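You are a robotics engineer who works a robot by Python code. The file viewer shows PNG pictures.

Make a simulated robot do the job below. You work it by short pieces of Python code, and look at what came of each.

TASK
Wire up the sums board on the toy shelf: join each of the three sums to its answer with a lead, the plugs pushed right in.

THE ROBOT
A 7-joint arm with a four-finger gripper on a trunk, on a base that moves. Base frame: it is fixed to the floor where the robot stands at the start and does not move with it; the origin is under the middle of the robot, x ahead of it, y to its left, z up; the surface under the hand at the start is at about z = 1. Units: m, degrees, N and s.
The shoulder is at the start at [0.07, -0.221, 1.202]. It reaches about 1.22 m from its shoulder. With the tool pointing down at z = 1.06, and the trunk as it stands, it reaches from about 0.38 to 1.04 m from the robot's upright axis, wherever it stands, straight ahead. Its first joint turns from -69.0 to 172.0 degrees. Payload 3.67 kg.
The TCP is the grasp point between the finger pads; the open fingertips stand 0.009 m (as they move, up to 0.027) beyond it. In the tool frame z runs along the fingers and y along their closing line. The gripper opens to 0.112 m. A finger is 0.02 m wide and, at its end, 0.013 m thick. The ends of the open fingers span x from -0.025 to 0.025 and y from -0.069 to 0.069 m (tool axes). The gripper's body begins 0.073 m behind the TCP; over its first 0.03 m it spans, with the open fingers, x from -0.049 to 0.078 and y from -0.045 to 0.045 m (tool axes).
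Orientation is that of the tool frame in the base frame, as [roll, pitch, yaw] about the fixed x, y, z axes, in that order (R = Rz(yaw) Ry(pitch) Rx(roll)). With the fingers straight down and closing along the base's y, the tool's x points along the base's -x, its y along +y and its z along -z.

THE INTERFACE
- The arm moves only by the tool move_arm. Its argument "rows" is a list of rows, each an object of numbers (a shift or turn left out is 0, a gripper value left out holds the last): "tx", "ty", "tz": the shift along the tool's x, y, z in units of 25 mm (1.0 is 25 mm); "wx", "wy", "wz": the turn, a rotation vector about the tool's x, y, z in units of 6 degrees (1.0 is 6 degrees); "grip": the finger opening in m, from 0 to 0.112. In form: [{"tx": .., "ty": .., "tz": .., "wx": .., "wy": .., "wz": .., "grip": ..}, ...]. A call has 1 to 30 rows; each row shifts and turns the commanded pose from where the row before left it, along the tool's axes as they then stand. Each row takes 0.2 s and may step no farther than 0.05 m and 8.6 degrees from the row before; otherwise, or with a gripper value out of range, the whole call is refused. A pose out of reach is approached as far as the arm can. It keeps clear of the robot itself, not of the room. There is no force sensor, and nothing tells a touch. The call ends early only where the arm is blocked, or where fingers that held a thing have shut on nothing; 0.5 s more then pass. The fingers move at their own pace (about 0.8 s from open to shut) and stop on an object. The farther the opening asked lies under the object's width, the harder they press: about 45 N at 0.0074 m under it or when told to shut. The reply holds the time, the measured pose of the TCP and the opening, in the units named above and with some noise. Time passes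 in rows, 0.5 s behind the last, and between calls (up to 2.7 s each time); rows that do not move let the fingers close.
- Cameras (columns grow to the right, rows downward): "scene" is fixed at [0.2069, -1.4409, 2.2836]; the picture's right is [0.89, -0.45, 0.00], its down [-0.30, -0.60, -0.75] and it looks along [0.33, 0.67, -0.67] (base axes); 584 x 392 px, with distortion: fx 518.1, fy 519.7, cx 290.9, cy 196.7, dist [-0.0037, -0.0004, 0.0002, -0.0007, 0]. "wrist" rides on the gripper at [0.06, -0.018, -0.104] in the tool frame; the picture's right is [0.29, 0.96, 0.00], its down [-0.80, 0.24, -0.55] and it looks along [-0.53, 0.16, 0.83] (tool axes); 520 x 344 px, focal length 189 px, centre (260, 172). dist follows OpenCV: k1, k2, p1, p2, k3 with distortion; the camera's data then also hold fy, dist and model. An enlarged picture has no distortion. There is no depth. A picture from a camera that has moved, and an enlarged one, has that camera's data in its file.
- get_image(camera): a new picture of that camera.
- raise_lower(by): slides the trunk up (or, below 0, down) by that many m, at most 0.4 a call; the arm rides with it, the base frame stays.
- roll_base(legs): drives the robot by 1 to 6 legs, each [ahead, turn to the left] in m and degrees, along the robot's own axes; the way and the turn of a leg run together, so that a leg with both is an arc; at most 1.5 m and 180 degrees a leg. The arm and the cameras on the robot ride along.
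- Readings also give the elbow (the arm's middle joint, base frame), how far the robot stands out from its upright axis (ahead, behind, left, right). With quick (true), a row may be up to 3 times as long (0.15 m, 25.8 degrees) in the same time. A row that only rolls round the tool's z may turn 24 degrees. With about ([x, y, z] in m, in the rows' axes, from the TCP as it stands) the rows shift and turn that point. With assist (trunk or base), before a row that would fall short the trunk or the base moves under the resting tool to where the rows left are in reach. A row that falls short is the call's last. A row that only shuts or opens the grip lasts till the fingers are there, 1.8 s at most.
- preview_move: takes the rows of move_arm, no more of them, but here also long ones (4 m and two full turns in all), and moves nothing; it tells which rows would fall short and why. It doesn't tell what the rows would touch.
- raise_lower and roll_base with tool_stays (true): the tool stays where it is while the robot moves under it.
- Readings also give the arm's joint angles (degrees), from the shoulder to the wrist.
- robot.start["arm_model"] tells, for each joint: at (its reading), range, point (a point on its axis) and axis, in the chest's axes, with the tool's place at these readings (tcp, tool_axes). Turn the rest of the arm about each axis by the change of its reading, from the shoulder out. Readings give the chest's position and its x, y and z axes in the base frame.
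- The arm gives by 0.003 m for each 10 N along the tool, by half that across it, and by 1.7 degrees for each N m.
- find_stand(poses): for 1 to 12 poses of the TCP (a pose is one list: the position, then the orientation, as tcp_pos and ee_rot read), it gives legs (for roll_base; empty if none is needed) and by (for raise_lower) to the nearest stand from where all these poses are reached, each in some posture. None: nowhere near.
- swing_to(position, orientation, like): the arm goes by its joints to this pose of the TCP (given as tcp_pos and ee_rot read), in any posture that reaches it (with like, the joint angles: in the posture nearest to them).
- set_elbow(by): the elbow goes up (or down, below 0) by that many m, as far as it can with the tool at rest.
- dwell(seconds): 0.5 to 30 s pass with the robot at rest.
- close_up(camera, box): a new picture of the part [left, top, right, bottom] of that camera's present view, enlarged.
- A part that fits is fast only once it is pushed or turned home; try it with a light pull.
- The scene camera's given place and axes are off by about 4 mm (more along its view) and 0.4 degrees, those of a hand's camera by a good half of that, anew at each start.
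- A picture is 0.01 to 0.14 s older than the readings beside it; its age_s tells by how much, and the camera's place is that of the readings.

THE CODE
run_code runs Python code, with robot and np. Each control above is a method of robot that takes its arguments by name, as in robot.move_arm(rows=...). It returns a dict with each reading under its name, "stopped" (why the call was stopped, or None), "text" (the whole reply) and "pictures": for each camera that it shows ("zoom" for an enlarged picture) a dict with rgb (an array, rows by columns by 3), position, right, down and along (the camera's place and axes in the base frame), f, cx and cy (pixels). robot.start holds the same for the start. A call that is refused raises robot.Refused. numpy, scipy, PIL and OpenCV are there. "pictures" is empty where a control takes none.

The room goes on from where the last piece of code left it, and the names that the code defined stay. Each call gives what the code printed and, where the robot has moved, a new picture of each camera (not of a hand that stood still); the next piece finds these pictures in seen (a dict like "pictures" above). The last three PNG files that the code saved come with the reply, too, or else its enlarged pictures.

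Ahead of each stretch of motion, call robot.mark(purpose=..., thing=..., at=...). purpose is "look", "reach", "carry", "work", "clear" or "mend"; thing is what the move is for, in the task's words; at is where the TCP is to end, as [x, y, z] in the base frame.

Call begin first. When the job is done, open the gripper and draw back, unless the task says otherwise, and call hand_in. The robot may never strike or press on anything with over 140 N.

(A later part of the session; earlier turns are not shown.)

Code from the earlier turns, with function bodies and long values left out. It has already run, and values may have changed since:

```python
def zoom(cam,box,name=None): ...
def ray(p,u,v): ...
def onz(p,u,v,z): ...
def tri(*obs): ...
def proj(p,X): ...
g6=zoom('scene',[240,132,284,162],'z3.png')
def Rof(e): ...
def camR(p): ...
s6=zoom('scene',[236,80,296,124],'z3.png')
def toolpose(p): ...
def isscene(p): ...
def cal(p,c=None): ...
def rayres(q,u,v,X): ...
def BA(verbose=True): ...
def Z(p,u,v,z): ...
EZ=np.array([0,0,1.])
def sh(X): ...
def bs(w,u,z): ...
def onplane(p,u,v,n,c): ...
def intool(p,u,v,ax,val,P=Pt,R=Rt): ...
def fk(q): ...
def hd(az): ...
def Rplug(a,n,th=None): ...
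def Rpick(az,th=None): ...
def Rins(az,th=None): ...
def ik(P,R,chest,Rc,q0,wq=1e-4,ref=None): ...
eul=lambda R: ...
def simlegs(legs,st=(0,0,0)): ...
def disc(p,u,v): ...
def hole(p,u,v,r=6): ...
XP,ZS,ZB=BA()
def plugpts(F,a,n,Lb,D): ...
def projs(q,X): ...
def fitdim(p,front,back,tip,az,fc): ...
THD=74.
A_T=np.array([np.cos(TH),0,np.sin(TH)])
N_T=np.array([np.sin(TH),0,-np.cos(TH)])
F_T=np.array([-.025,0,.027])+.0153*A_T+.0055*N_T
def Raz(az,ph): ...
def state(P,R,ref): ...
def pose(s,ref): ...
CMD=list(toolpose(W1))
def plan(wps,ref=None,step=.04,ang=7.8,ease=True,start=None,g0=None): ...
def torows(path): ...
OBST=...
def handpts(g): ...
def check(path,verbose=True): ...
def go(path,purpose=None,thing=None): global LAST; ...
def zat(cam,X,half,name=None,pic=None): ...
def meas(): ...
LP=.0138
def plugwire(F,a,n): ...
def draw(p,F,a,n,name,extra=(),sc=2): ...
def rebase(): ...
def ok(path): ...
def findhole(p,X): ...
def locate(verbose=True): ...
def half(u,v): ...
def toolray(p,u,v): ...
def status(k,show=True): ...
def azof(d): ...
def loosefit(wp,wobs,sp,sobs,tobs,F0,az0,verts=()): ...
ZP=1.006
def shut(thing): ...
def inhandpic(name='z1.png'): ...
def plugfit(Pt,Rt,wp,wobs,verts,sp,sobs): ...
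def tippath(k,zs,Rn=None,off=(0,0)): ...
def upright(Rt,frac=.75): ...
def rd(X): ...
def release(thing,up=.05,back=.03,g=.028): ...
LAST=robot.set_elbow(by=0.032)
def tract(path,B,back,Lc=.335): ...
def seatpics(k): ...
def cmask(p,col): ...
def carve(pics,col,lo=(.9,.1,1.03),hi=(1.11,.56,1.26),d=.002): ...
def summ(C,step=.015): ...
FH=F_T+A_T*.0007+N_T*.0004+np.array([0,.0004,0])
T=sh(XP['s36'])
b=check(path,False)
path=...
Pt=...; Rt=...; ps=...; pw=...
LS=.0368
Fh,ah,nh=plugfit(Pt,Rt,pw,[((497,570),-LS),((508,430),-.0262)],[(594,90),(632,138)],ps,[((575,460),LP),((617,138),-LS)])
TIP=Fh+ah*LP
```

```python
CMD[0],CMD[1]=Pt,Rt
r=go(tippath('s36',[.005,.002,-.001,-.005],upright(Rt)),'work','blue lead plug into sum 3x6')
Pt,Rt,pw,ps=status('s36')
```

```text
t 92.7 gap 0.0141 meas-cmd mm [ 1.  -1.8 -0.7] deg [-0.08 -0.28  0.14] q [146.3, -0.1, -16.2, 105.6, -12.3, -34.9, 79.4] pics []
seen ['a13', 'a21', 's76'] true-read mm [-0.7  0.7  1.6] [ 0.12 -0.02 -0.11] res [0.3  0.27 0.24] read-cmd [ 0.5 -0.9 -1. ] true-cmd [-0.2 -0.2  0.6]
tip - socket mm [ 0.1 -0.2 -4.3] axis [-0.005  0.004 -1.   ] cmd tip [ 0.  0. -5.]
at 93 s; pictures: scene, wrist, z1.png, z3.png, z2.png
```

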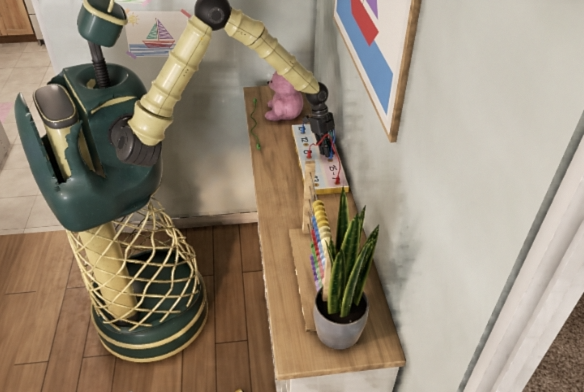

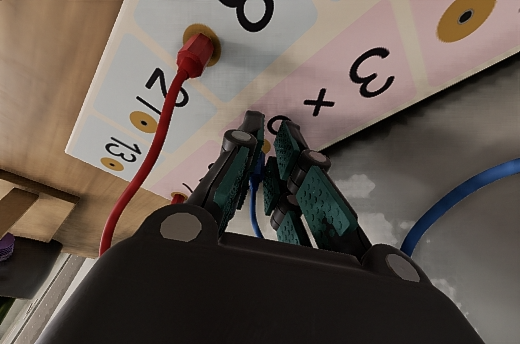

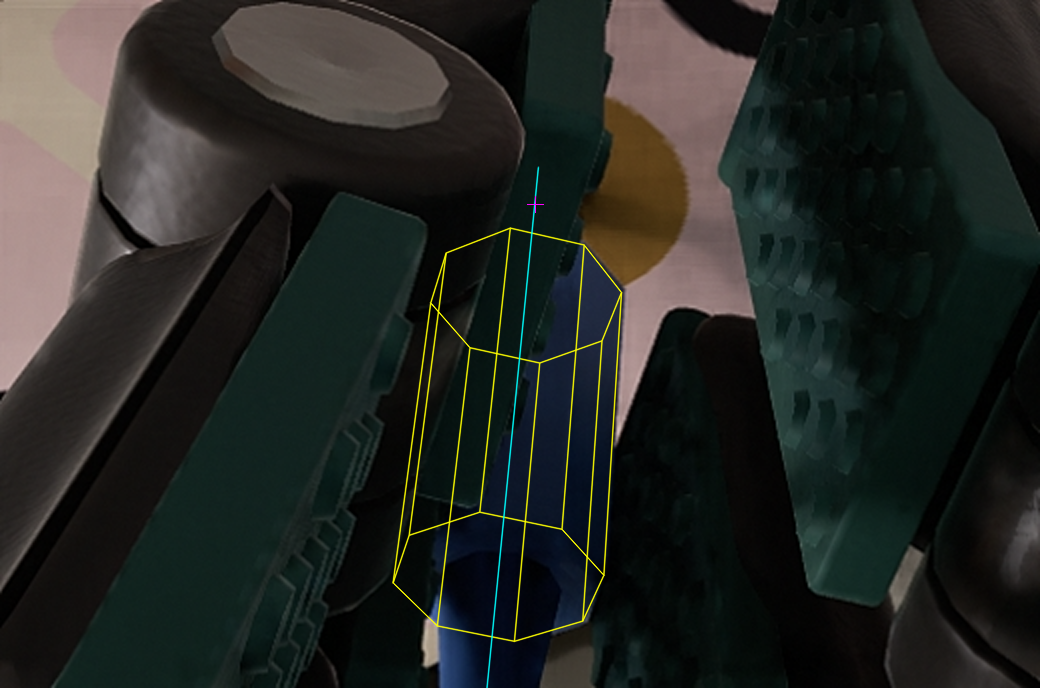

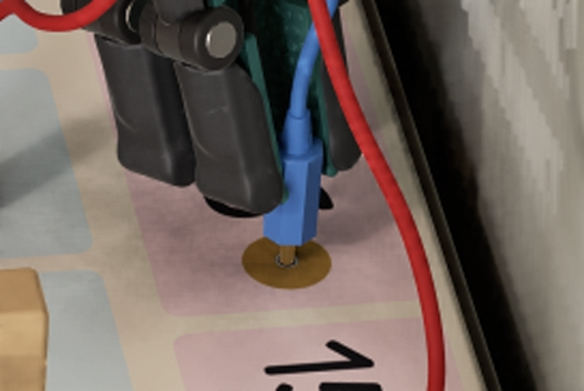

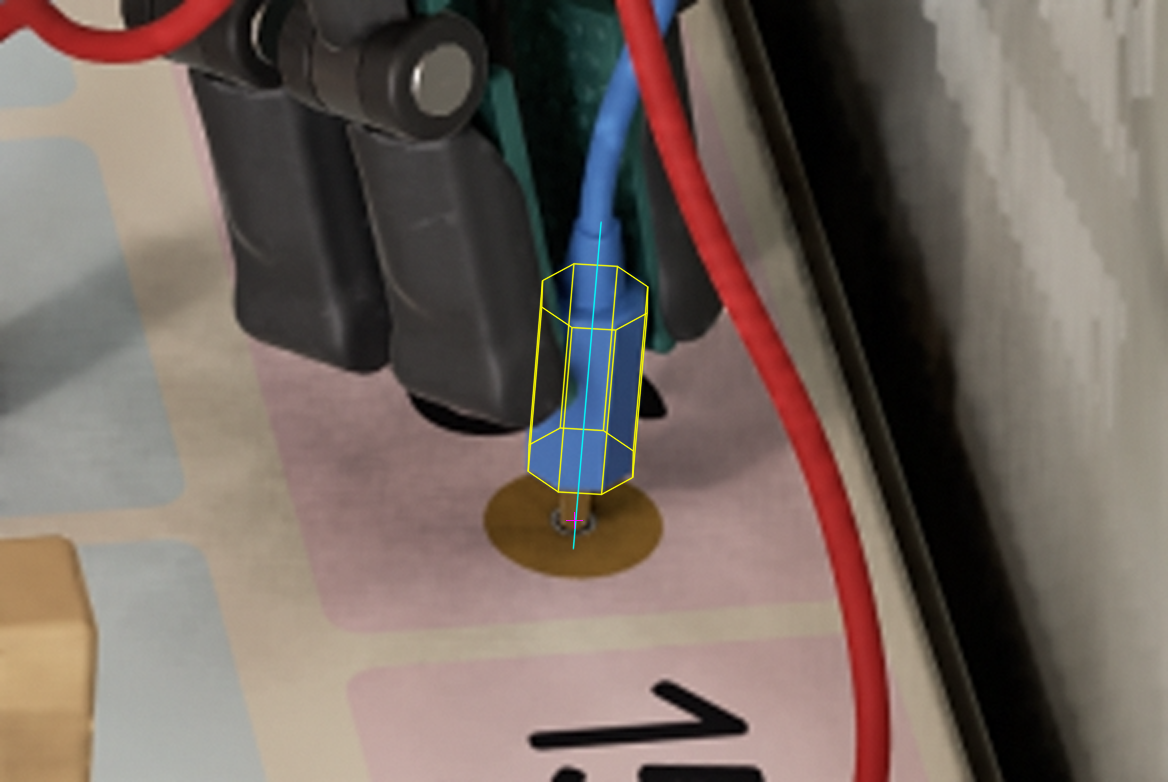

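```python
r=go(tippath('s36',[-.009,-.013,-.0165,-.0195,-.0215]),'work','blue lead plug into sum 3x6')
Pt,Rt,pw,ps=status('s36');draw(ps,XP['s36'],-EZ,Rt@nh,'z2.png')
```

```text
t 93.9 gap 0.0141 meas-cmd mm [ 0.6 -2.5  6.4] deg [-0.19 -0.68  0.33] q [145.3, -0.3, -16.4, 105.8, -12.2, -33.4, 79.6] pics []
seen ['a13', 'a21', 's76'] true-read mm [-0.6  2.1  0.2] [-0.04  0.01  0.07] res [0.09 0.06 0.15] read-cmd [-0.4 -2.7  6.6] true-cmd [-1.  -0.6  6.8]
tip - socket mm [ -0.3  -0.7 -14.5] axis [ 0.002 -0.001 -1.   ] cmd tip [  0.    0.  -21.5]
at 94 s; pictures: scene, wrist, z1.png, z3.png, z2.png
```

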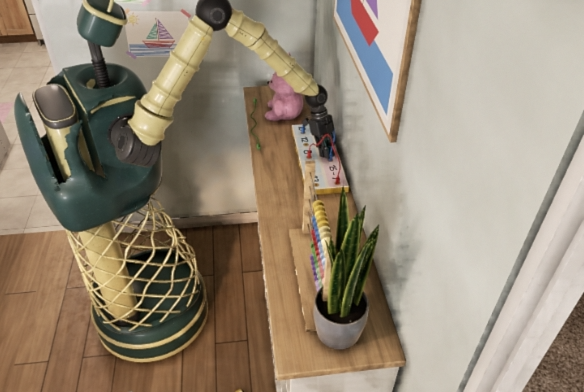

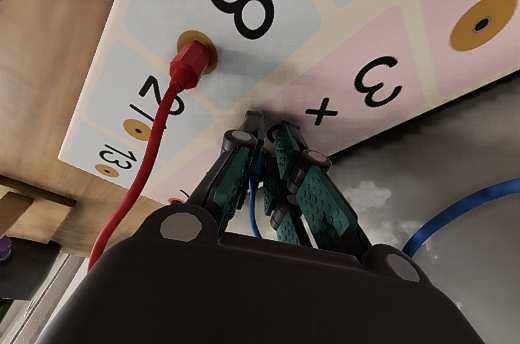

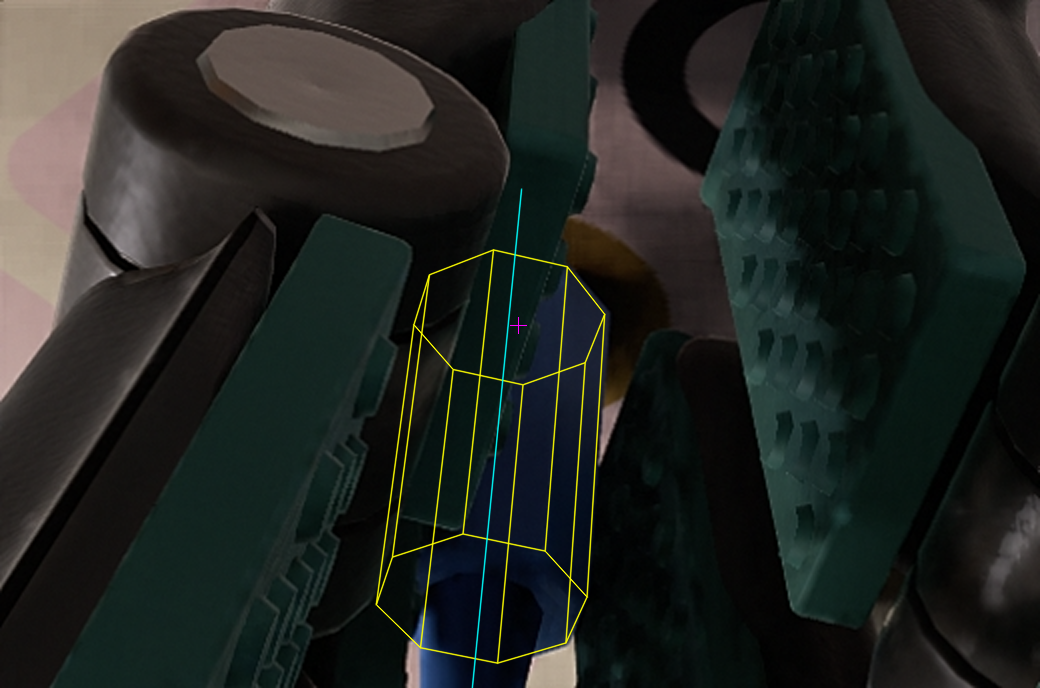

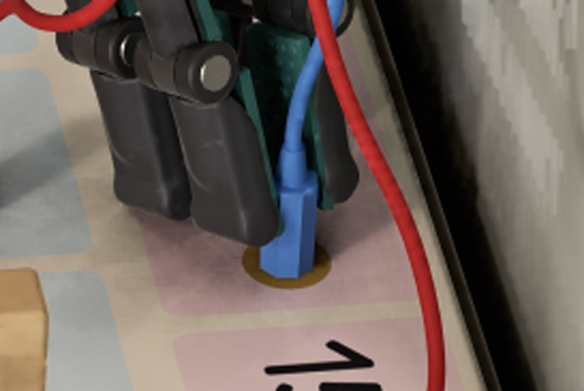

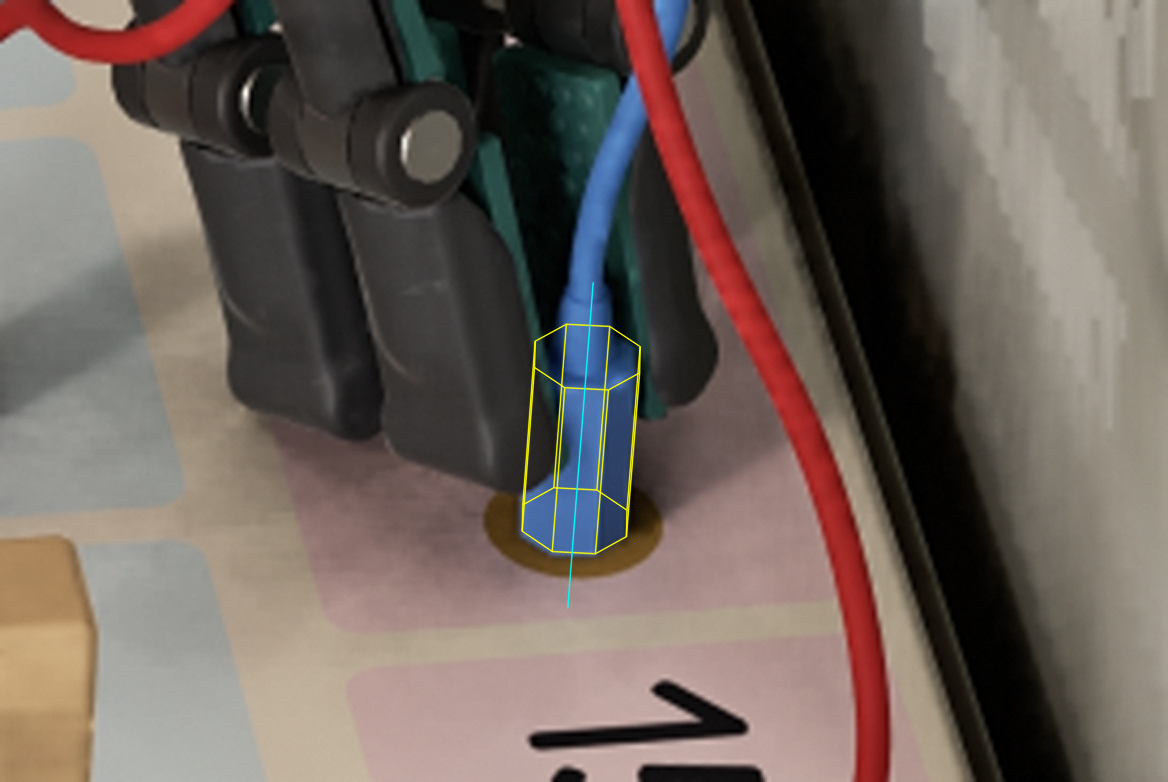

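```python
r=go(tippath('s36',[-.018,-.0145,-.0125],off=(0,-.0003)),'work','blue lead plug in sum 3x6, light pull')
Pt,Rt=locate();dz=sh(Pt+Rt@TIP-XP['s36'])*1000;print(dz)
if dz[2]<-13.5:
    s=state(*CMD,F_T);h=sh(hd(s[3]))
    path=[(CMD[0],CMD[1],.027)]+plan([[s[0]+h[0]*.018,s[1]+h[1]*.018,s[2]+.04,s[3],s[4]],[1.02,.335,1.215,s[3]+15,-8]],g0=.027,step=.035)
    if ok(path):
        go(path,'clear','blue lead plug in sum 3x6');Pt,Rt=locate()
e3=zat('scene',XP['s36']+EZ*.02,16);draw(e3,XP['s36'],-EZ,hd(100),'z1.png')
e2=zoom('scene',[260,95,380,200],'z3.png')
```

```text
t 94.7 gap 0.0141 meas-cmd mm [ 0.9 -2.4 -2.4] deg [ 0.14 -0.26  0.37] q [145.5, -0.1, -16.3, 105.8, -12.0, -33.8, 79.2] pics []
seen ['a13', 'a21', 's76'] true-read mm [-1.9  0.9  0.9] [-0.01  0.01  0.05] res [0.06 0.06 0.09] read-cmd [ 1.2 -1.3 -3.2] true-cmd [-0.6 -0.4 -2.3]
[ -0.2707  -0.4699 -14.7671]
9 rows; clear {'shelf': (0.036, 0), 'board': (0.003, 0), 'wall': (0.033, 0), 'frame': (0.056, 8), 'pa8': (0.011, 1), 'ps157': (0.115, 0), 'pa18': (0.089, 0), 'red0': (0.013, 1), 'red1': (0.011, 0), 'red2': (0.007, 0), 'red3': (0.03, 0), 'red4': (0.051, 0), 'red5': (0.077, 0), 'red6': (0.097, 0)} 
 q end [161.   7.  -9. 100. -12. -56.  63.] min [146.  -2. -16. 100. -12. -56.  63.] max [161.   7.  -9. 106. -11. -34.  79.] err 0.0
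every row is in reach
t 97.2 gap 0.0265 meas-cmd mm [ 1.9 -3.4 -0.4] deg [ 0.   -0.    0.12] q [161.3, 7.3, -8.6, 100.3, -13.0, -56.4, 63.7] pics []
seen ['a13', 'a21', 'a12', 's76'] true-read mm [-1.1  2.6  2.7] [0.03 0.01 0.02] res [0.   0.09 0.09 0.15] read-cmd [ 0.4 -5.  -1.4] true-cmd [-0.6 -2.4  1.3]
at 97 s; pictures: scene, wrist, z1.png, z3.png
```

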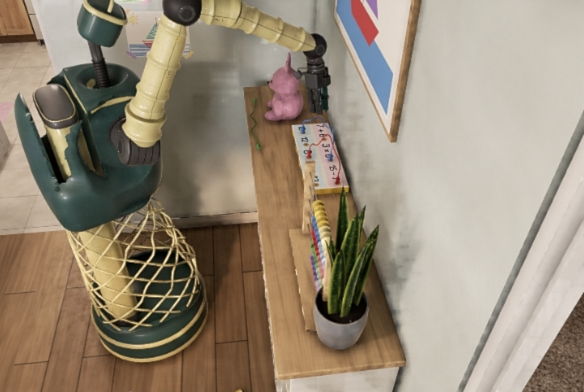

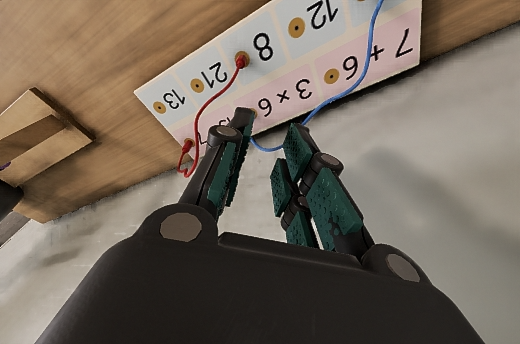

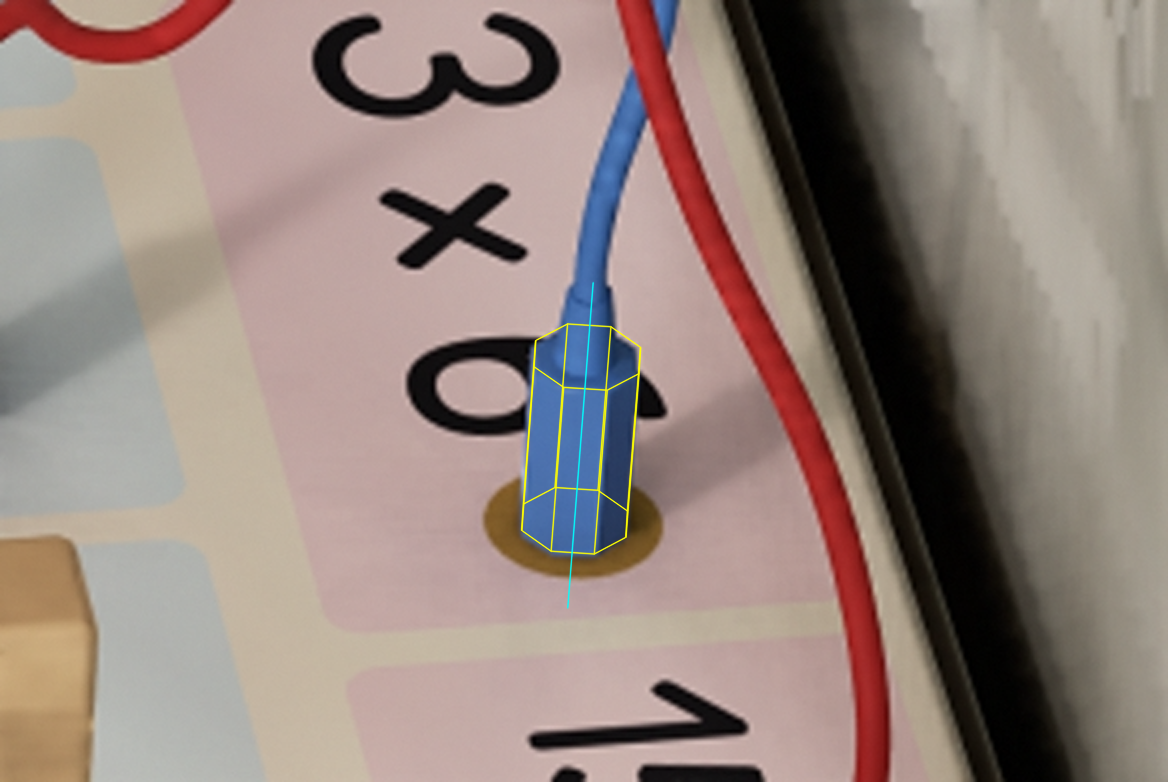

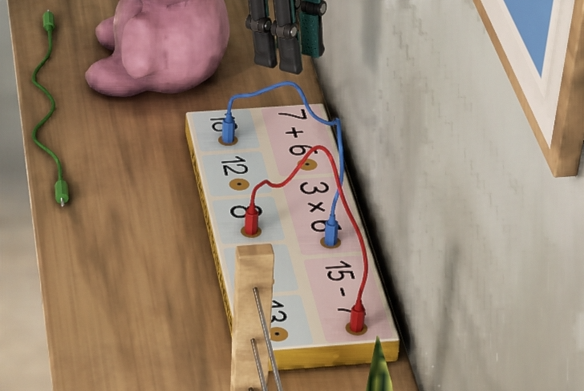

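```python
wz=zoom('wrist',[170,0,430,172],'z1.png');off=Pt-toolpose(wz)[0]
e2=zoom('scene',[290,110,365,165],'z2.png')
BC=carve([(e2,0),(wz,off)],'blue',lo=(.94,.25,1.06),hi=(1.13,.56,1.22));summ(BC,.012)
e4=zoom('scene',[235,90,300,160],'z3.png')
```

```text
u 0.294 w 1.052-1.062 z 1.060-1.134
u 0.306 w 1.036-1.062 z 1.122-1.168
u 0.318 w 1.010-1.064 z 1.138-1.204
u 0.330 w 0.994-1.064 z 1.142-1.208
u 0.342 w 1.058-1.064 z 1.142-1.152
u 0.366 w 1.048-1.080 z 1.068-1.132
u 0.378 w 1.024-1.082 z 1.060-1.168
u 0.390 w 1.022-1.082 z 1.060-1.166
u 0.402 w 1.024-1.080 z 1.060-1.158
u 0.414 w 1.026-1.058 z 1.094-1.152
u 0.426 w 1.030-1.064 z 1.082-1.142
u 0.438 w 1.022-1.064 z 1.076-1.136
u 0.450 w 1.004-1.064 z 1.072-1.128
u 0.462 w 0.984-1.012 z 1.096-1.116
u 0.474 w 0.978-0.992 z 1.088-1.100
at 97 s; pictures: z1.png, z2.png, z3.png
```

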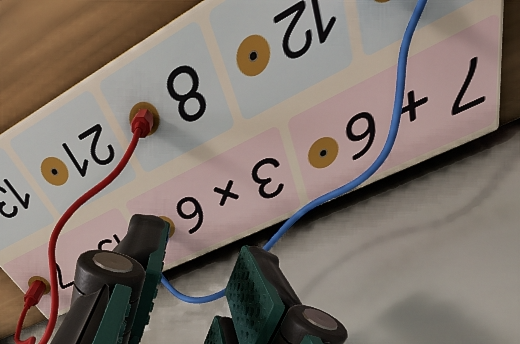

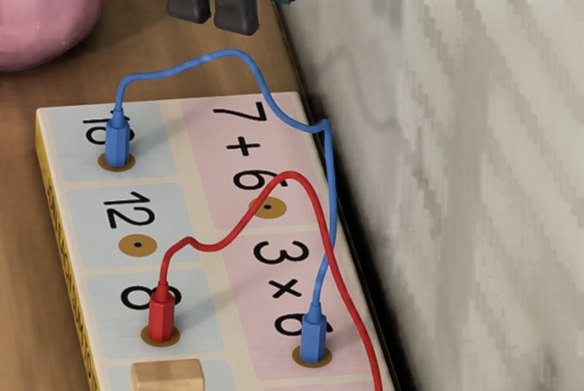

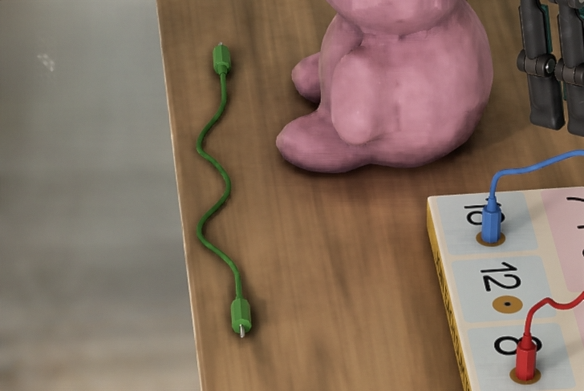

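```python
CMD[0],CMD[1]=Pt,Rt
BA_=np.array([[1.052,.293,1.03],[1.058,.30,1.13],[1.061,.335,1.148],[1.058,.37,1.125],[1.048,.40,1.12],[1.04,.43,1.125],[1.025,.452,1.122],[1.0,.466,1.106],[.98,.48,1.093]])
for i in range(len(BA_)-1): OBST['blu%d'%i]=(BA_[i:i+2].min(0)-.002,BA_[i:i+2].max(0)+.002)
e1=zat('scene',XP['gFs'],14,'z1.png')
tip=Z(s6,192,157,ZP);sr=Z(s6,196,209,ZP);azG=azof(tip-sr);FG=sh(sr+hd(azG)*LS);print(FG,azG,np.linalg.norm(tip-sr))
draw(e1,bs(*FG),hd(azG),EZ,'z1.png')
azg=79;G=sh(bs(*FG)-hd(azG)*.02+hd(azg)*.02)
wps=[[.86,.50,1.21,112,12,.034],[.76,.68,1.12,90,48,.04],[G[0],G[1],ZP+.03,azg,THD,.04]]
path=plan(wps);ok(path)
p1=plan(wps,step=.09,ang=16,ease=False)
T=sh(XP['s76'])
for zz in(1.26,1.2):
    p2=plan([[.785,.79,1.09,80,66],[.77,.66,zz-.05,86,38],[.87,.53,zz,95,5],[1.03,.495,1.19,104,-13],[1.052,.485,1.09,104,-16],[T[0],T[1],1.053,104,-16]],step=.07,ang=14,ease=False,start=p1[-1][:2],g0=0)
    ok(p1+p2)
```

```text
[0.7927 0.8126 1.006 ] 88.09671977342181 0.05110645077200275
17 rows; clear {'shelf': (0.033, 16), 'abacus': (0.118, 14), 'wall': (0.07, 0), 'frame': (0.062, 0), 'bear': (0.015, 16), 'feet': (-0.007, 16), 'red1': (0.1, 0), 'red2': (0.075, 0), 'red3': (0.075, 0), 'red4': (0.094, 0), 'blu0': (0.111, 0), 'blu1': (0.086, 0), 'blu2': (0.084, 0), 'blu3': (0.105, 0), 'blu4': (0.106, 0), 'blu5': (0.107, 0), 'blu6': (0.11, 1)} 
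 q end [ 99.  40.  69. 125.   1.  28.  95.] min [ 99.   2.  -8. 101. -12. -59.  65.] max [168.  41.  69. 130.  38.  28.  95.] err 0.0
every row is in reach
18 rows; clear {'shelf': (0.033, 6), 'board': (0.025, 17), 'wall': (0.02, 16), 'frame': (0.027, 15), 'bear': (0.001, 15), 'feet': (-0.007, 6), 'pa8': (0.114, 17), 'pa18': (0.04, 17), 'blu1': (0.101, 17), 'blu2': (0.068, 17), 'blu3': (0.036, 17), 'blu4': (0.007, 17), 'blu5': (0.001, 17), 'blu6': (-0.003, 17), 'blu7': (0.016, 17)} 
 q end [131.  32.  37.  93. 115.  77. -40.] min [102.   2.  -5.  87.  -4. -58. -42.] max [168.  46.  68. 130. 134.  87. 100.] err 0.0
every row is in reach
18 rows; clear {'shelf': (0.033, 6), 'board': (0.025, 17), 'wall': (0.02, 16), 'frame': (0.029, 15), 'bear': (0.001, 15), 'feet': (-0.007, 6), 'pa8': (0.114, 17), 'pa18': (0.04, 17), 'blu1': (0.101, 17), 'blu2': (0.068, 17), 'blu3': (0.036, 17), 'blu4': (0.007, 17), 'blu5': (0.001, 17), 'blu6': (-0.003, 17), 'blu7': (0.016, 17)} 
 q end [137.  24.  25.  93. 126.  69. -45.] min [102.   2.  -5.  87.  -4. -58. -47.] max [168.  39.  66. 130. 142.  78. 100.] err 0.0
every row is in reach
at 97 s; pictures: scene, wrist, z1.png
```

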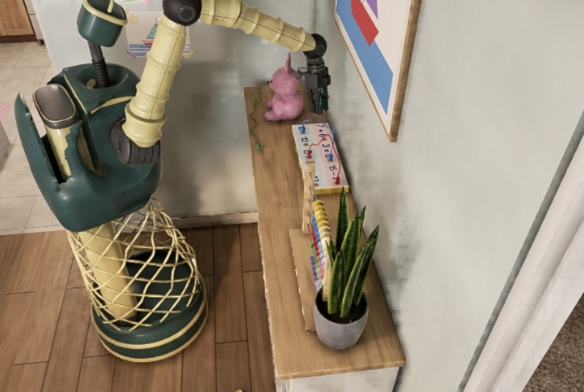

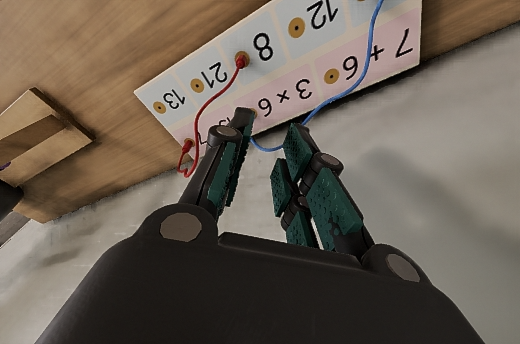

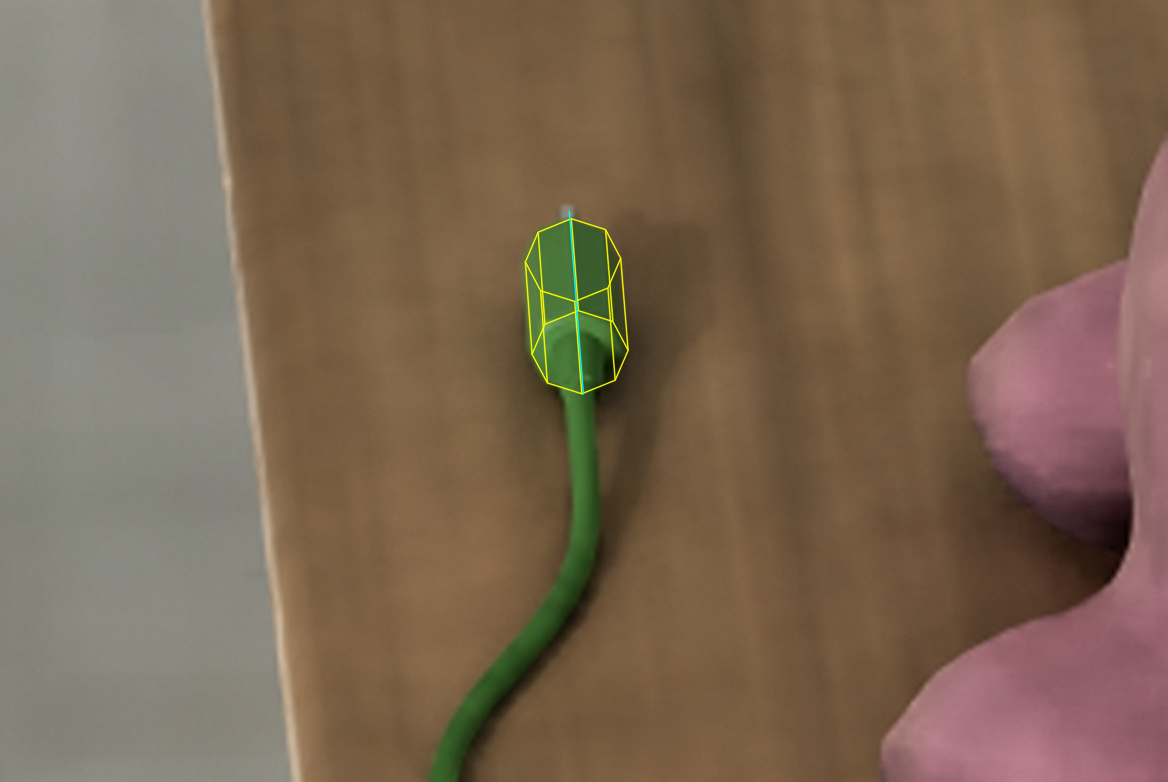

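```python
del OBST['feet'];OBST['foot1']=([.822,.622,.9],[.9,.675,1.047]);OBST['foot2']=([.843,.72,.9],[.9,.775,1.047])
def qtrace(path):
    Rc=np.array(LAST['chest axes']).T;ch=np.array(LAST['chest position']);q=np.array(LAST['joint angles'])
    for i,(p,r,g) in enumerate(path):
        q,e=ik(p,r,ch,Rc,q);J=fk(q)[2]
        if i%2==0 or i==len(path)-1: print(i,q.round(0),'elbow',sh(ch+Rc@J[3]).round(2),'wrist',sh(ch+Rc@J[5]).round(2))
wps=[[.80,.50,1.20,148,35,.034],[.715,.69,1.12,122,68,.04],[G[0],G[1],ZP+.03,azg,THD,.04]]
path=plan(wps);ok(path);qtrace(path)
wps2=[[.785,.79,1.08,81,73],[.78,.69,1.17,104,66],[.81,.575,1.23,134,40],[.93,.51,1.23,132,5],[1.035,.49,1.18,112,-13],[1.052,.478,1.09,106,-16],[T[0],T[1],1.053,106,-16]]
p2=plan(wps2,start=path[-1][:2],g0=0);check(path+p2);qtrace(path+p2)
p1=plan(wps,step=.09,ang=16,ease=False);p2=plan(wps2,step=.07,ang=14,ease=False,start=p1[-1][:2],g0=0);print(robot.preview_move(rows=torows(p1+p2))['text'])
```

```text
20 rows; clear {'shelf': (0.033, 19), 'wall': (0.072, 0), 'frame': (0.063, 0), 'bear': (0.015, 19), 'red1': (0.099, 0), 'red2': (0.073, 0), 'red3': (0.072, 0), 'red4': (0.091, 0), 'blu0': (0.111, 0), 'blu1': (0.086, 0), 'blu2': (0.084, 0), 'blu3': (0.106, 0), 'blu4': (0.108, 0), 'blu5': (0.111, 0), 'blu6': (0.119, 0), 'foot1': (0.014, 19), 'foot2': (0.016, 19)} 
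 q end [128.  20.  34. 125. 145. -40. -25.] min [118.   8.  -7. 101. -12. -71. -25.] max [166.  41.  52. 126. 145. -10.  63.] err 0.0
every row is in reach
0 [162.   8.  -7. 101. -12. -57.  63.] elbow [0.56 0.24 1.68] wrist [0.97 0.37 1.48]
2 [165.  13.  -3. 105.  -8. -63.  59.] elbow [0.55 0.19 1.68] wrist [0.95 0.37 1.48]
4 [166.  17.   3. 108.  -2. -68.  58.] elbow [0.56 0.16 1.68] wrist [0.93 0.39 1.46]
6 [162.  20.   9. 110.   7. -71.  59.] elbow [0.59 0.15 1.66] wrist [0.92 0.42 1.43]
8 [156.  23.  15. 112.  18. -68.  61.] elbow [0.64 0.15 1.63] wrist [0.91 0.45 1.37]
10 [149.  28.  21. 116.  29. -57.  61.] elbow [0.69 0.13 1.59] wrist [0.89 0.47 1.3 ]
12 [140.  33.  30. 122.  41. -39.  55.] elbow [0.75 0.11 1.52] wrist [0.84 0.49 1.23]
14 [125.  39.  45. 125.  58. -16.  40.] elbow [0.81 0.09 1.42] wrist [0.8  0.51 1.19]
16 [126.  31.  40. 126. 123. -25. -17.] elbow [0.81 0.17 1.45] wrist [0.77 0.54 1.15]
18 [128.  21.  35. 125. 142. -38. -24.] elbow [0.79 0.24 1.48] wrist [0.75 0.56 1.13]
19 [128.  20.  34. 125. 145. -40. -25.] elbow [0.79 0.26 1.49] wrist [0.75 0.57 1.12]
45 rows; clear {'shelf': (0.033, 19), 'board': (0.025, 44), 'abacus': (0.044, 26), 'wall': (0.021, 41), 'frame': (0.033, 39), 'bear': (0.008, 24), 'pa8': (0.114, 44), 'pa18': (0.038, 43), 'red1': (0.099, 0), 'red2': (0.073, 0), 'red3': (0.072, 0), 'red4': (0.091, 0), 'blu0': (0.111, 0), 'blu1': (0.086, 0), 'blu2': (0.067, 44), 'blu3': (0.036, 44), 'blu4': (0.007, 44), 'blu5': (0.001, 43), 'blu6': (-0.003, 44), 'blu7': (0.014, 44), 'foot1': (0.014, 19), 'foot2': (0.016, 19)} 
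 q end [123.  39.  52.  94. 105.  87. -37.] min [113.   8.  -7.  88. -12. -71. -59.] max [166.  56.  80. 128. 148.  94.  63.] err 0.0
0 [162.   8.  -7. 101. -12. -57.  63.] elbow [0.56 0.24 1.68] wrist [0.97 0.37 1.48]
2 [165.  13.  -3. 105.  -8. -63.  59.] elbow [0.55 0.19 1.68] wrist [0.95 0.37 1.48]
4 [166.  17.   3. 108.  -2. -68.  58.] elbow [0.56 0.16 1.68] wrist [0.93 0.39 1.46]
6 [162.  20.   9. 110.   7. -71.  59.] elbow [0.59 0.15 1.66] wrist [0.92 0.42 1.43]
8 [156.  23.  15. 112.  18. -68.  61.] elbow [0.64 0.15 1.63] wrist [0.91 0.45 1.37]
10 [149.  28.  21. 116.  29. -57.  61.] elbow [0.69 0.13 1.59] wrist [0.89 0.47 1.3 ]
12 [140.  33.  30. 122.  41. -39.  55.] elbow [0.75 0.11 1.52] wrist [0.84 0.49 1.23]
14 [125.  39.  45. 125.  58. -16.  40.] elbow [0.81 0.09 1.42] wrist [0.8  0.51 1.19]
16 [126.  31.  40. 126. 123. -25. -17.] elbow [0.81 0.17 1.45] wrist [0.77 0.54 1.15]
18 [128.  21.  35. 125. 142. -38. -24.] elbow [0.79 0.24 1.48] wrist [0.75 0.56 1.13]
20 [130.  21.  34. 126. 145. -39. -25.] elbow [0.79 0.25 1.5 ] wrist [0.75 0.56 1.14]
22 [135.  28.  36. 128. 139. -27. -22.] elbow [0.77 0.17 1.51] wrist [0.76 0.53 1.2 ]
24 [119.  51.  64. 126. 126.  10. -24.] elbow [0.8  0.01 1.36] wrist [0.81 0.48 1.26]
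26 [113.  56.  77. 120. 143.  36. -46.] elbow [ 0.8  -0.02  1.32] wrist [0.86 0.45 1.32]
28 [114.  55.  80. 112. 148.  56. -54.] elbow [ 0.8  -0.01  1.33] wrist [0.9  0.46 1.38]
30 [119.  52.  79. 107. 146.  72. -59.] elbow [0.79 0.   1.37] wrist [0.92 0.46 1.43]
32 [125.  50.  75. 105. 138.  80. -56.] elbow [0.78 0.01 1.4 ] wrist [0.92 0.47 1.47]
34 [128.  47.  71. 102. 128.  87. -56.] elbow [0.78 0.03 1.43] wrist [0.93 0.49 1.49]
36 [130.  42.  66.  97. 119.  92. -55.] elbow [0.78 0.07 1.46] wrist [0.95 0.52 1.49]
38 [129.  37.  61.  91. 113.  93. -48.] elbow [0.79 0.11 1.46] wrist [0.99 0.55 1.45]
40 [126.  35.  56.  88. 110.  92. -40.] elbow [0.81 0.14 1.45] wrist [1.02 0.56 1.39]
42 [123.  37.  54.  91. 106.  88. -37.] elbow [0.82 0.13 1.42] wrist [1.03 0.55 1.32]
44 [123.  39.  52.  94. 105.  87. -37.] elbow [0.81 0.1  1.41] wrist [1.03 0.52 1.3 ]
every row is in reach
at 97 s; pictures: scene, wrist
```

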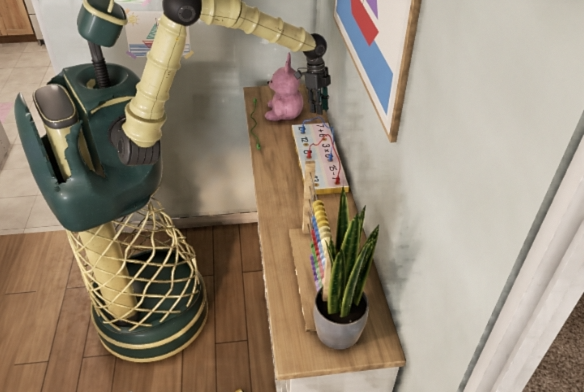

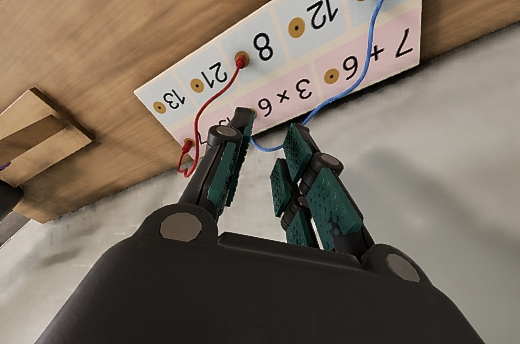

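```python
tip=Z(g6,248.5,238,ZP);fr=Z(g6,247,213,ZP);print(sh(tip),sh(fr))
azG=266.5;FG=np.array([.7788,.432,ZP])
e1=zat('scene',bs(*FG),14);draw(e1,bs(*FG),hd(azG),EZ,'z1.png')
azg=271;G=sh(bs(*FG)-hd(azG)*.02+hd(azg)*.019)
wps=[[.85,.39,1.19,205,15,.034],[.785,.425,1.09,258,58,.04],[G[0],G[1],ZP+.03,azg,THD,.04]]
path=plan(wps);ok(path);qtrace(path)
T=sh(XP['a13'])
wps2=[[.779,.42,1.045,271,72],[.775,.25,1.075,268,50],[.785,.115,1.08,258,20],[.88,.115,1.08,232,-8],[T[0],T[1],1.053,215,-16]]
p2=plan(wps2,start=path[-1][:2],g0=0);check(path+p2)
p1=plan(wps,step=.09,ang=16,ease=False);p2=plan(wps2,step=.05,ang=10,ease=False,start=p1[-1][:2],g0=0);print(len(p1+p2),robot.preview_move(rows=torows(p1+p2))['text'])
```

```text
[0.7789 0.4187 1.006 ] [0.7795 0.4317 1.006 ]
23 rows; clear {'shelf': (0.033, 22), 'board': (0.11, 22), 'wall': (0.07, 0), 'frame': (0.063, 0), 'bear': (-0.03, 18), 'red1': (0.098, 0), 'red2': (0.072, 0), 'red3': (0.069, 0), 'red4': (0.087, 0), 'blu0': (0.108, 0), 'blu1': (0.084, 0), 'blu2': (0.083, 0), 'blu3': (0.105, 0), 'blu4': (0.107, 0), 'blu5': (0.11, 0), 'foot1': (0.024, 22), 'foot2': (0.066, 22)} 
 q end [ 134.   -5.   24.  112.  -48. -100.   -8.] min [ 134.   -5.   -8.  102.  -48. -100.   -8.] max [169.  23.  25. 112. -14. -56.  62.] err 0.0
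every row is in reach
0 [162.   8.  -8. 102. -14. -56.  62.] elbow [0.56 0.24 1.68] wrist [0.97 0.37 1.47]
2 [166.  11.  -4. 106. -16. -56.  53.] elbow [0.54 0.2  1.69] wrist [0.94 0.36 1.47]
4 [169.  16.  -0. 110. -19. -59.  43.] elbow [0.54 0.15 1.69] wrist [0.91 0.36 1.47]
6 [169.  20.   4. 112. -21. -64.  33.] elbow [0.55 0.12 1.68] wrist [0.9  0.37 1.47]
8 [167.  22.   8. 112. -22. -70.  24.] elbow [0.57 0.11 1.67] wrist [0.9  0.39 1.46]
10 [163.  23.  12. 111. -24. -77.  15.] elbow [0.59 0.12 1.66] wrist [0.9  0.43 1.44]
12 [159.  21.  16. 111. -27. -83.   7.] elbow [0.62 0.16 1.65] wrist [0.9  0.47 1.41]
14 [154.  17.  20. 110. -30. -88.   0.] elbow [0.64 0.21 1.64] wrist [0.89 0.53 1.37]
16 [148.  12.  22. 111. -34. -93.  -5.] elbow [0.66 0.27 1.62] wrist [0.87 0.58 1.31]
18 [143.   5.  24. 111. -40. -96.  -8.] elbow [0.68 0.34 1.6 ] wrist [0.83 0.63 1.25]
20 [137.  -1.  25. 112. -46. -99.  -8.] elbow [0.69 0.41 1.56] wrist [0.79 0.67 1.17]
22 [ 134.   -5.   24.  112.  -48. -100.   -8.] elbow [0.69 0.45 1.54] wrist [0.78 0.68 1.12]
43 rows; clear {'shelf': (0.033, 22), 'board': (0.025, 42), 'abacus': (0.047, 42), 'wall': (0.07, 0), 'frame': (0.063, 0), 'bear': (-0.03, 18), 'ps157': (0.06, 42), 'red1': (0.098, 0), 'red2': (0.072, 0), 'red3': (0.069, 0), 'red4': (0.072, 42), 'red5': (0.074, 42), 'red6': (0.066, 42), 'blu0': (0.108, 0), 'blu1': (0.084, 0), 'blu2': (0.083, 0), 'blu3': (0.105, 0), 'blu4': (0.107, 0), 'blu5': (0.11, 0), 'foot1': (0.024, 22), 'foot2': (0.066, 22)} 
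 q end [121.  93.  72. 119. -90. -87.  16.] min [ 121.   -5.   -8.  102.  -90. -115.  -16.] max [170.  99.  78. 135. -14. -56.  62.] err 3.387
25 every row is in reach
at 97 s; pictures: scene, wrist, z1.png
```

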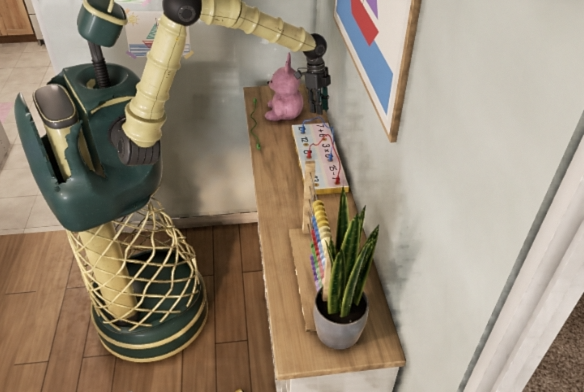

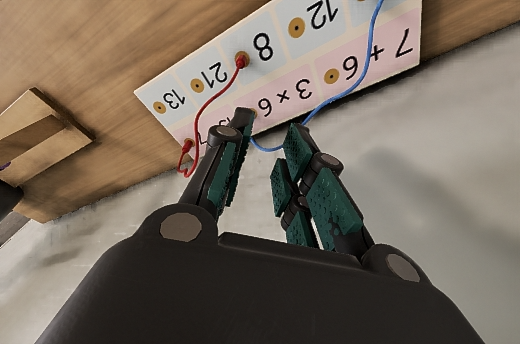

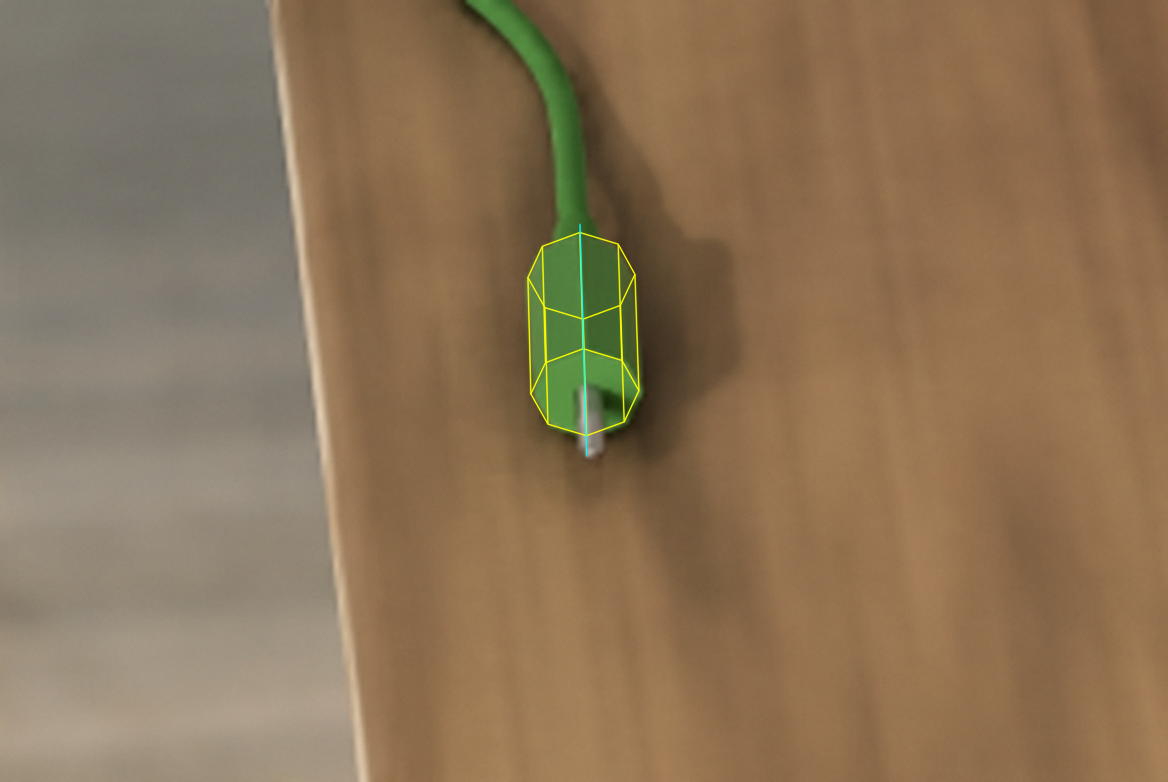

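```python
azG=267.5;FG=np.array([.7791,.432,ZP]);azg=270;G=sh(bs(*FG)-hd(azG)*.02+hd(azg)*.019)
wps=[[.84,.35,1.15,208,15,.034],[.775,.36,1.07,268,56,.04],[G[0],G[1],ZP+.03,azg,THD,.04]]
path=plan(wps);ok(path);qtrace(path)
wps2=[[.779,.42,1.04,270,73],[.775,.25,1.055,268,62],[.785,.105,1.065,260,42],[.885,.11,1.075,235,6],[T[0],T[1],1.053,215,-16]]
p2=plan(wps2,start=path[-1][:2],g0=0);check(path+p2)
p1=plan(wps,step=.09,ang=16,ease=False);p2=plan(wps2,step=.05,ang=10,ease=False,start=p1[-1][:2],g0=0);print(len(p1+p2),robot.preview_move(rows=torows(p1+p2))['text'])
```

```text
24 rows; clear {'shelf': (0.033, 23), 'board': (0.108, 23), 'wall': (0.07, 0), 'frame': (0.064, 0), 'bear': (0.022, 23), 'red0': (0.108, 4), 'red1': (0.083, 3), 'red2': (0.064, 2), 'red3': (0.066, 1), 'red4': (0.084, 0), 'blu0': (0.106, 0), 'blu1': (0.082, 0), 'blu2': (0.082, 0), 'blu3': (0.103, 1), 'blu4': (0.105, 0), 'blu5': (0.109, 0), 'blu6': (0.119, 1), 'foot1': (0.024, 23), 'foot2': (0.063, 23)} 
 q end [134.  -7.  23. 111. -47. -99.  -9.] min [134.  -7.  -8. 102. -49. -99. -11.] max [169.  25.  23. 123. -14. -55.  62.] err 0.0
every row is in reach
0 [162.   8.  -8. 102. -14. -56.  62.] elbow [0.56 0.24 1.68] wrist [0.97 0.37 1.47]
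2 [166.  12.  -5. 107. -17. -55.  53.] elbow [0.54 0.19 1.69] wrist [0.94 0.35 1.46]
4 [169.  17.  -2. 112. -20. -57.  43.] elbow [0.54 0.14 1.68] wrist [0.91 0.34 1.45]
6 [169.  22.   1. 115. -23. -61.  33.] elbow [0.55 0.11 1.67] wrist [0.9  0.34 1.44]
8 [168.  24.   5. 116. -26. -66.  23.] elbow [0.56 0.09 1.66] wrist [0.89 0.36 1.42]
10 [165.  25.   8. 117. -28. -71.  14.] elbow [0.59 0.09 1.65] wrist [0.89 0.38 1.4 ]
12 [162.  25.  12. 117. -32. -76.   5.] elbow [0.61 0.11 1.64] wrist [0.88 0.41 1.38]
14 [159.  22.  15. 119. -37. -79.  -3.] elbow [0.62 0.14 1.64] wrist [0.86 0.45 1.36]
16 [155.  18.  18. 121. -42. -82.  -8.] elbow [0.64 0.19 1.64] wrist [0.83 0.49 1.32]
18 [151.  12.  20. 123. -47. -84. -11.] elbow [0.65 0.26 1.63] wrist [0.8  0.54 1.28]
20 [143.   3.  22. 120. -49. -90. -10.] elbow [0.67 0.36 1.6 ] wrist [0.78 0.6  1.2 ]
22 [136.  -5.  23. 113. -47. -97.  -9.] elbow [0.68 0.44 1.55] wrist [0.78 0.67 1.14]
23 [134.  -7.  23. 111. -47. -99.  -9.] elbow [0.68 0.46 1.54] wrist [0.78 0.68 1.12]
45 rows; clear {'shelf': (0.033, 23), 'board': (0.025, 44), 'abacus': (0.074, 40), 'wall': (0.07, 0), 'frame': (0.064, 0), 'bear': (0.022, 23), 'ps157': (0.06, 44), 'red0': (0.108, 4), 'red1': (0.083, 3), 'red2': (0.064, 2), 'red3': (0.066, 1), 'red4': (0.072, 44), 'red5': (0.074, 44), 'red6': (0.066, 44), 'blu0': (0.106, 0), 'blu1': (0.082, 0), 'blu2': (0.082, 0), 'blu3': (0.103, 1), 'blu4': (0.105, 0), 'blu5': (0.109, 0), 'blu6': (0.119, 1), 'foot1': (0.024, 23), 'foot2': (0.063, 23)} 
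 q end [169.  26. -28. 119. -12. -26. -36.] min [134.  -7. -30. 102. -68. -99. -44.] max [170.  26.  23. 134. -12. -26.  62.] err 0.0
26 every row is in reach
at 97 s; pictures: scene, wrist
```

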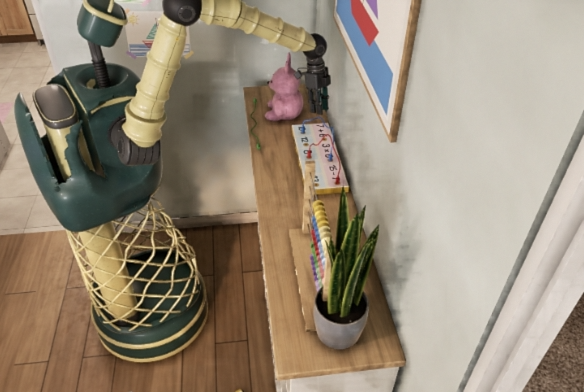

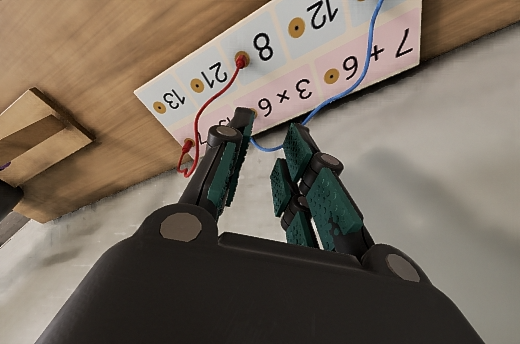

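```python
r=go(path,'reach','green lead plug');Pm,Rm=meas();Pl,Rl=locate()
a1=zat('wrist',bs(*FG)-hd(azG)*.012,46);draw(a1,bs(*FG),hd(azG),EZ,'z1.png')
e1=zat('scene',bs(*FG)+EZ*.03,20);draw(e1,bs(*FG),hd(azG),EZ,'z2.png',extra=[CMD[0]+CMD[1]@[x,y,.0263] for x in(-.025,.025) for y in(-.02,.02)])
```

```text
t 102.6 gap 0.0382 meas-cmd mm [ 1.4 -2.3 -3. ] deg [-0.    0.06 -0.06] q [134.6, -7.6, 21.5, 111.4, -46.2, -97.7, -9.8] pics []
meas-cmd mm [ 2.3 -2.2 -3.1] deg [-0.07  0.02 -0.17] state [  0.7822   0.4308   1.0329 269.8274  74.0729]
seen ['a13', 'a21', 'a12'] true-read mm [-2.4  2.4  0.7] [-0.07 -0.   -0.03] res [0.09 0.09 0.18] read-cmd [ 2.3 -2.2 -3.1] true-cmd [-0.   0.2 -2.4]
at 103 s; pictures: scene, wrist, z1.png, z2.png
```

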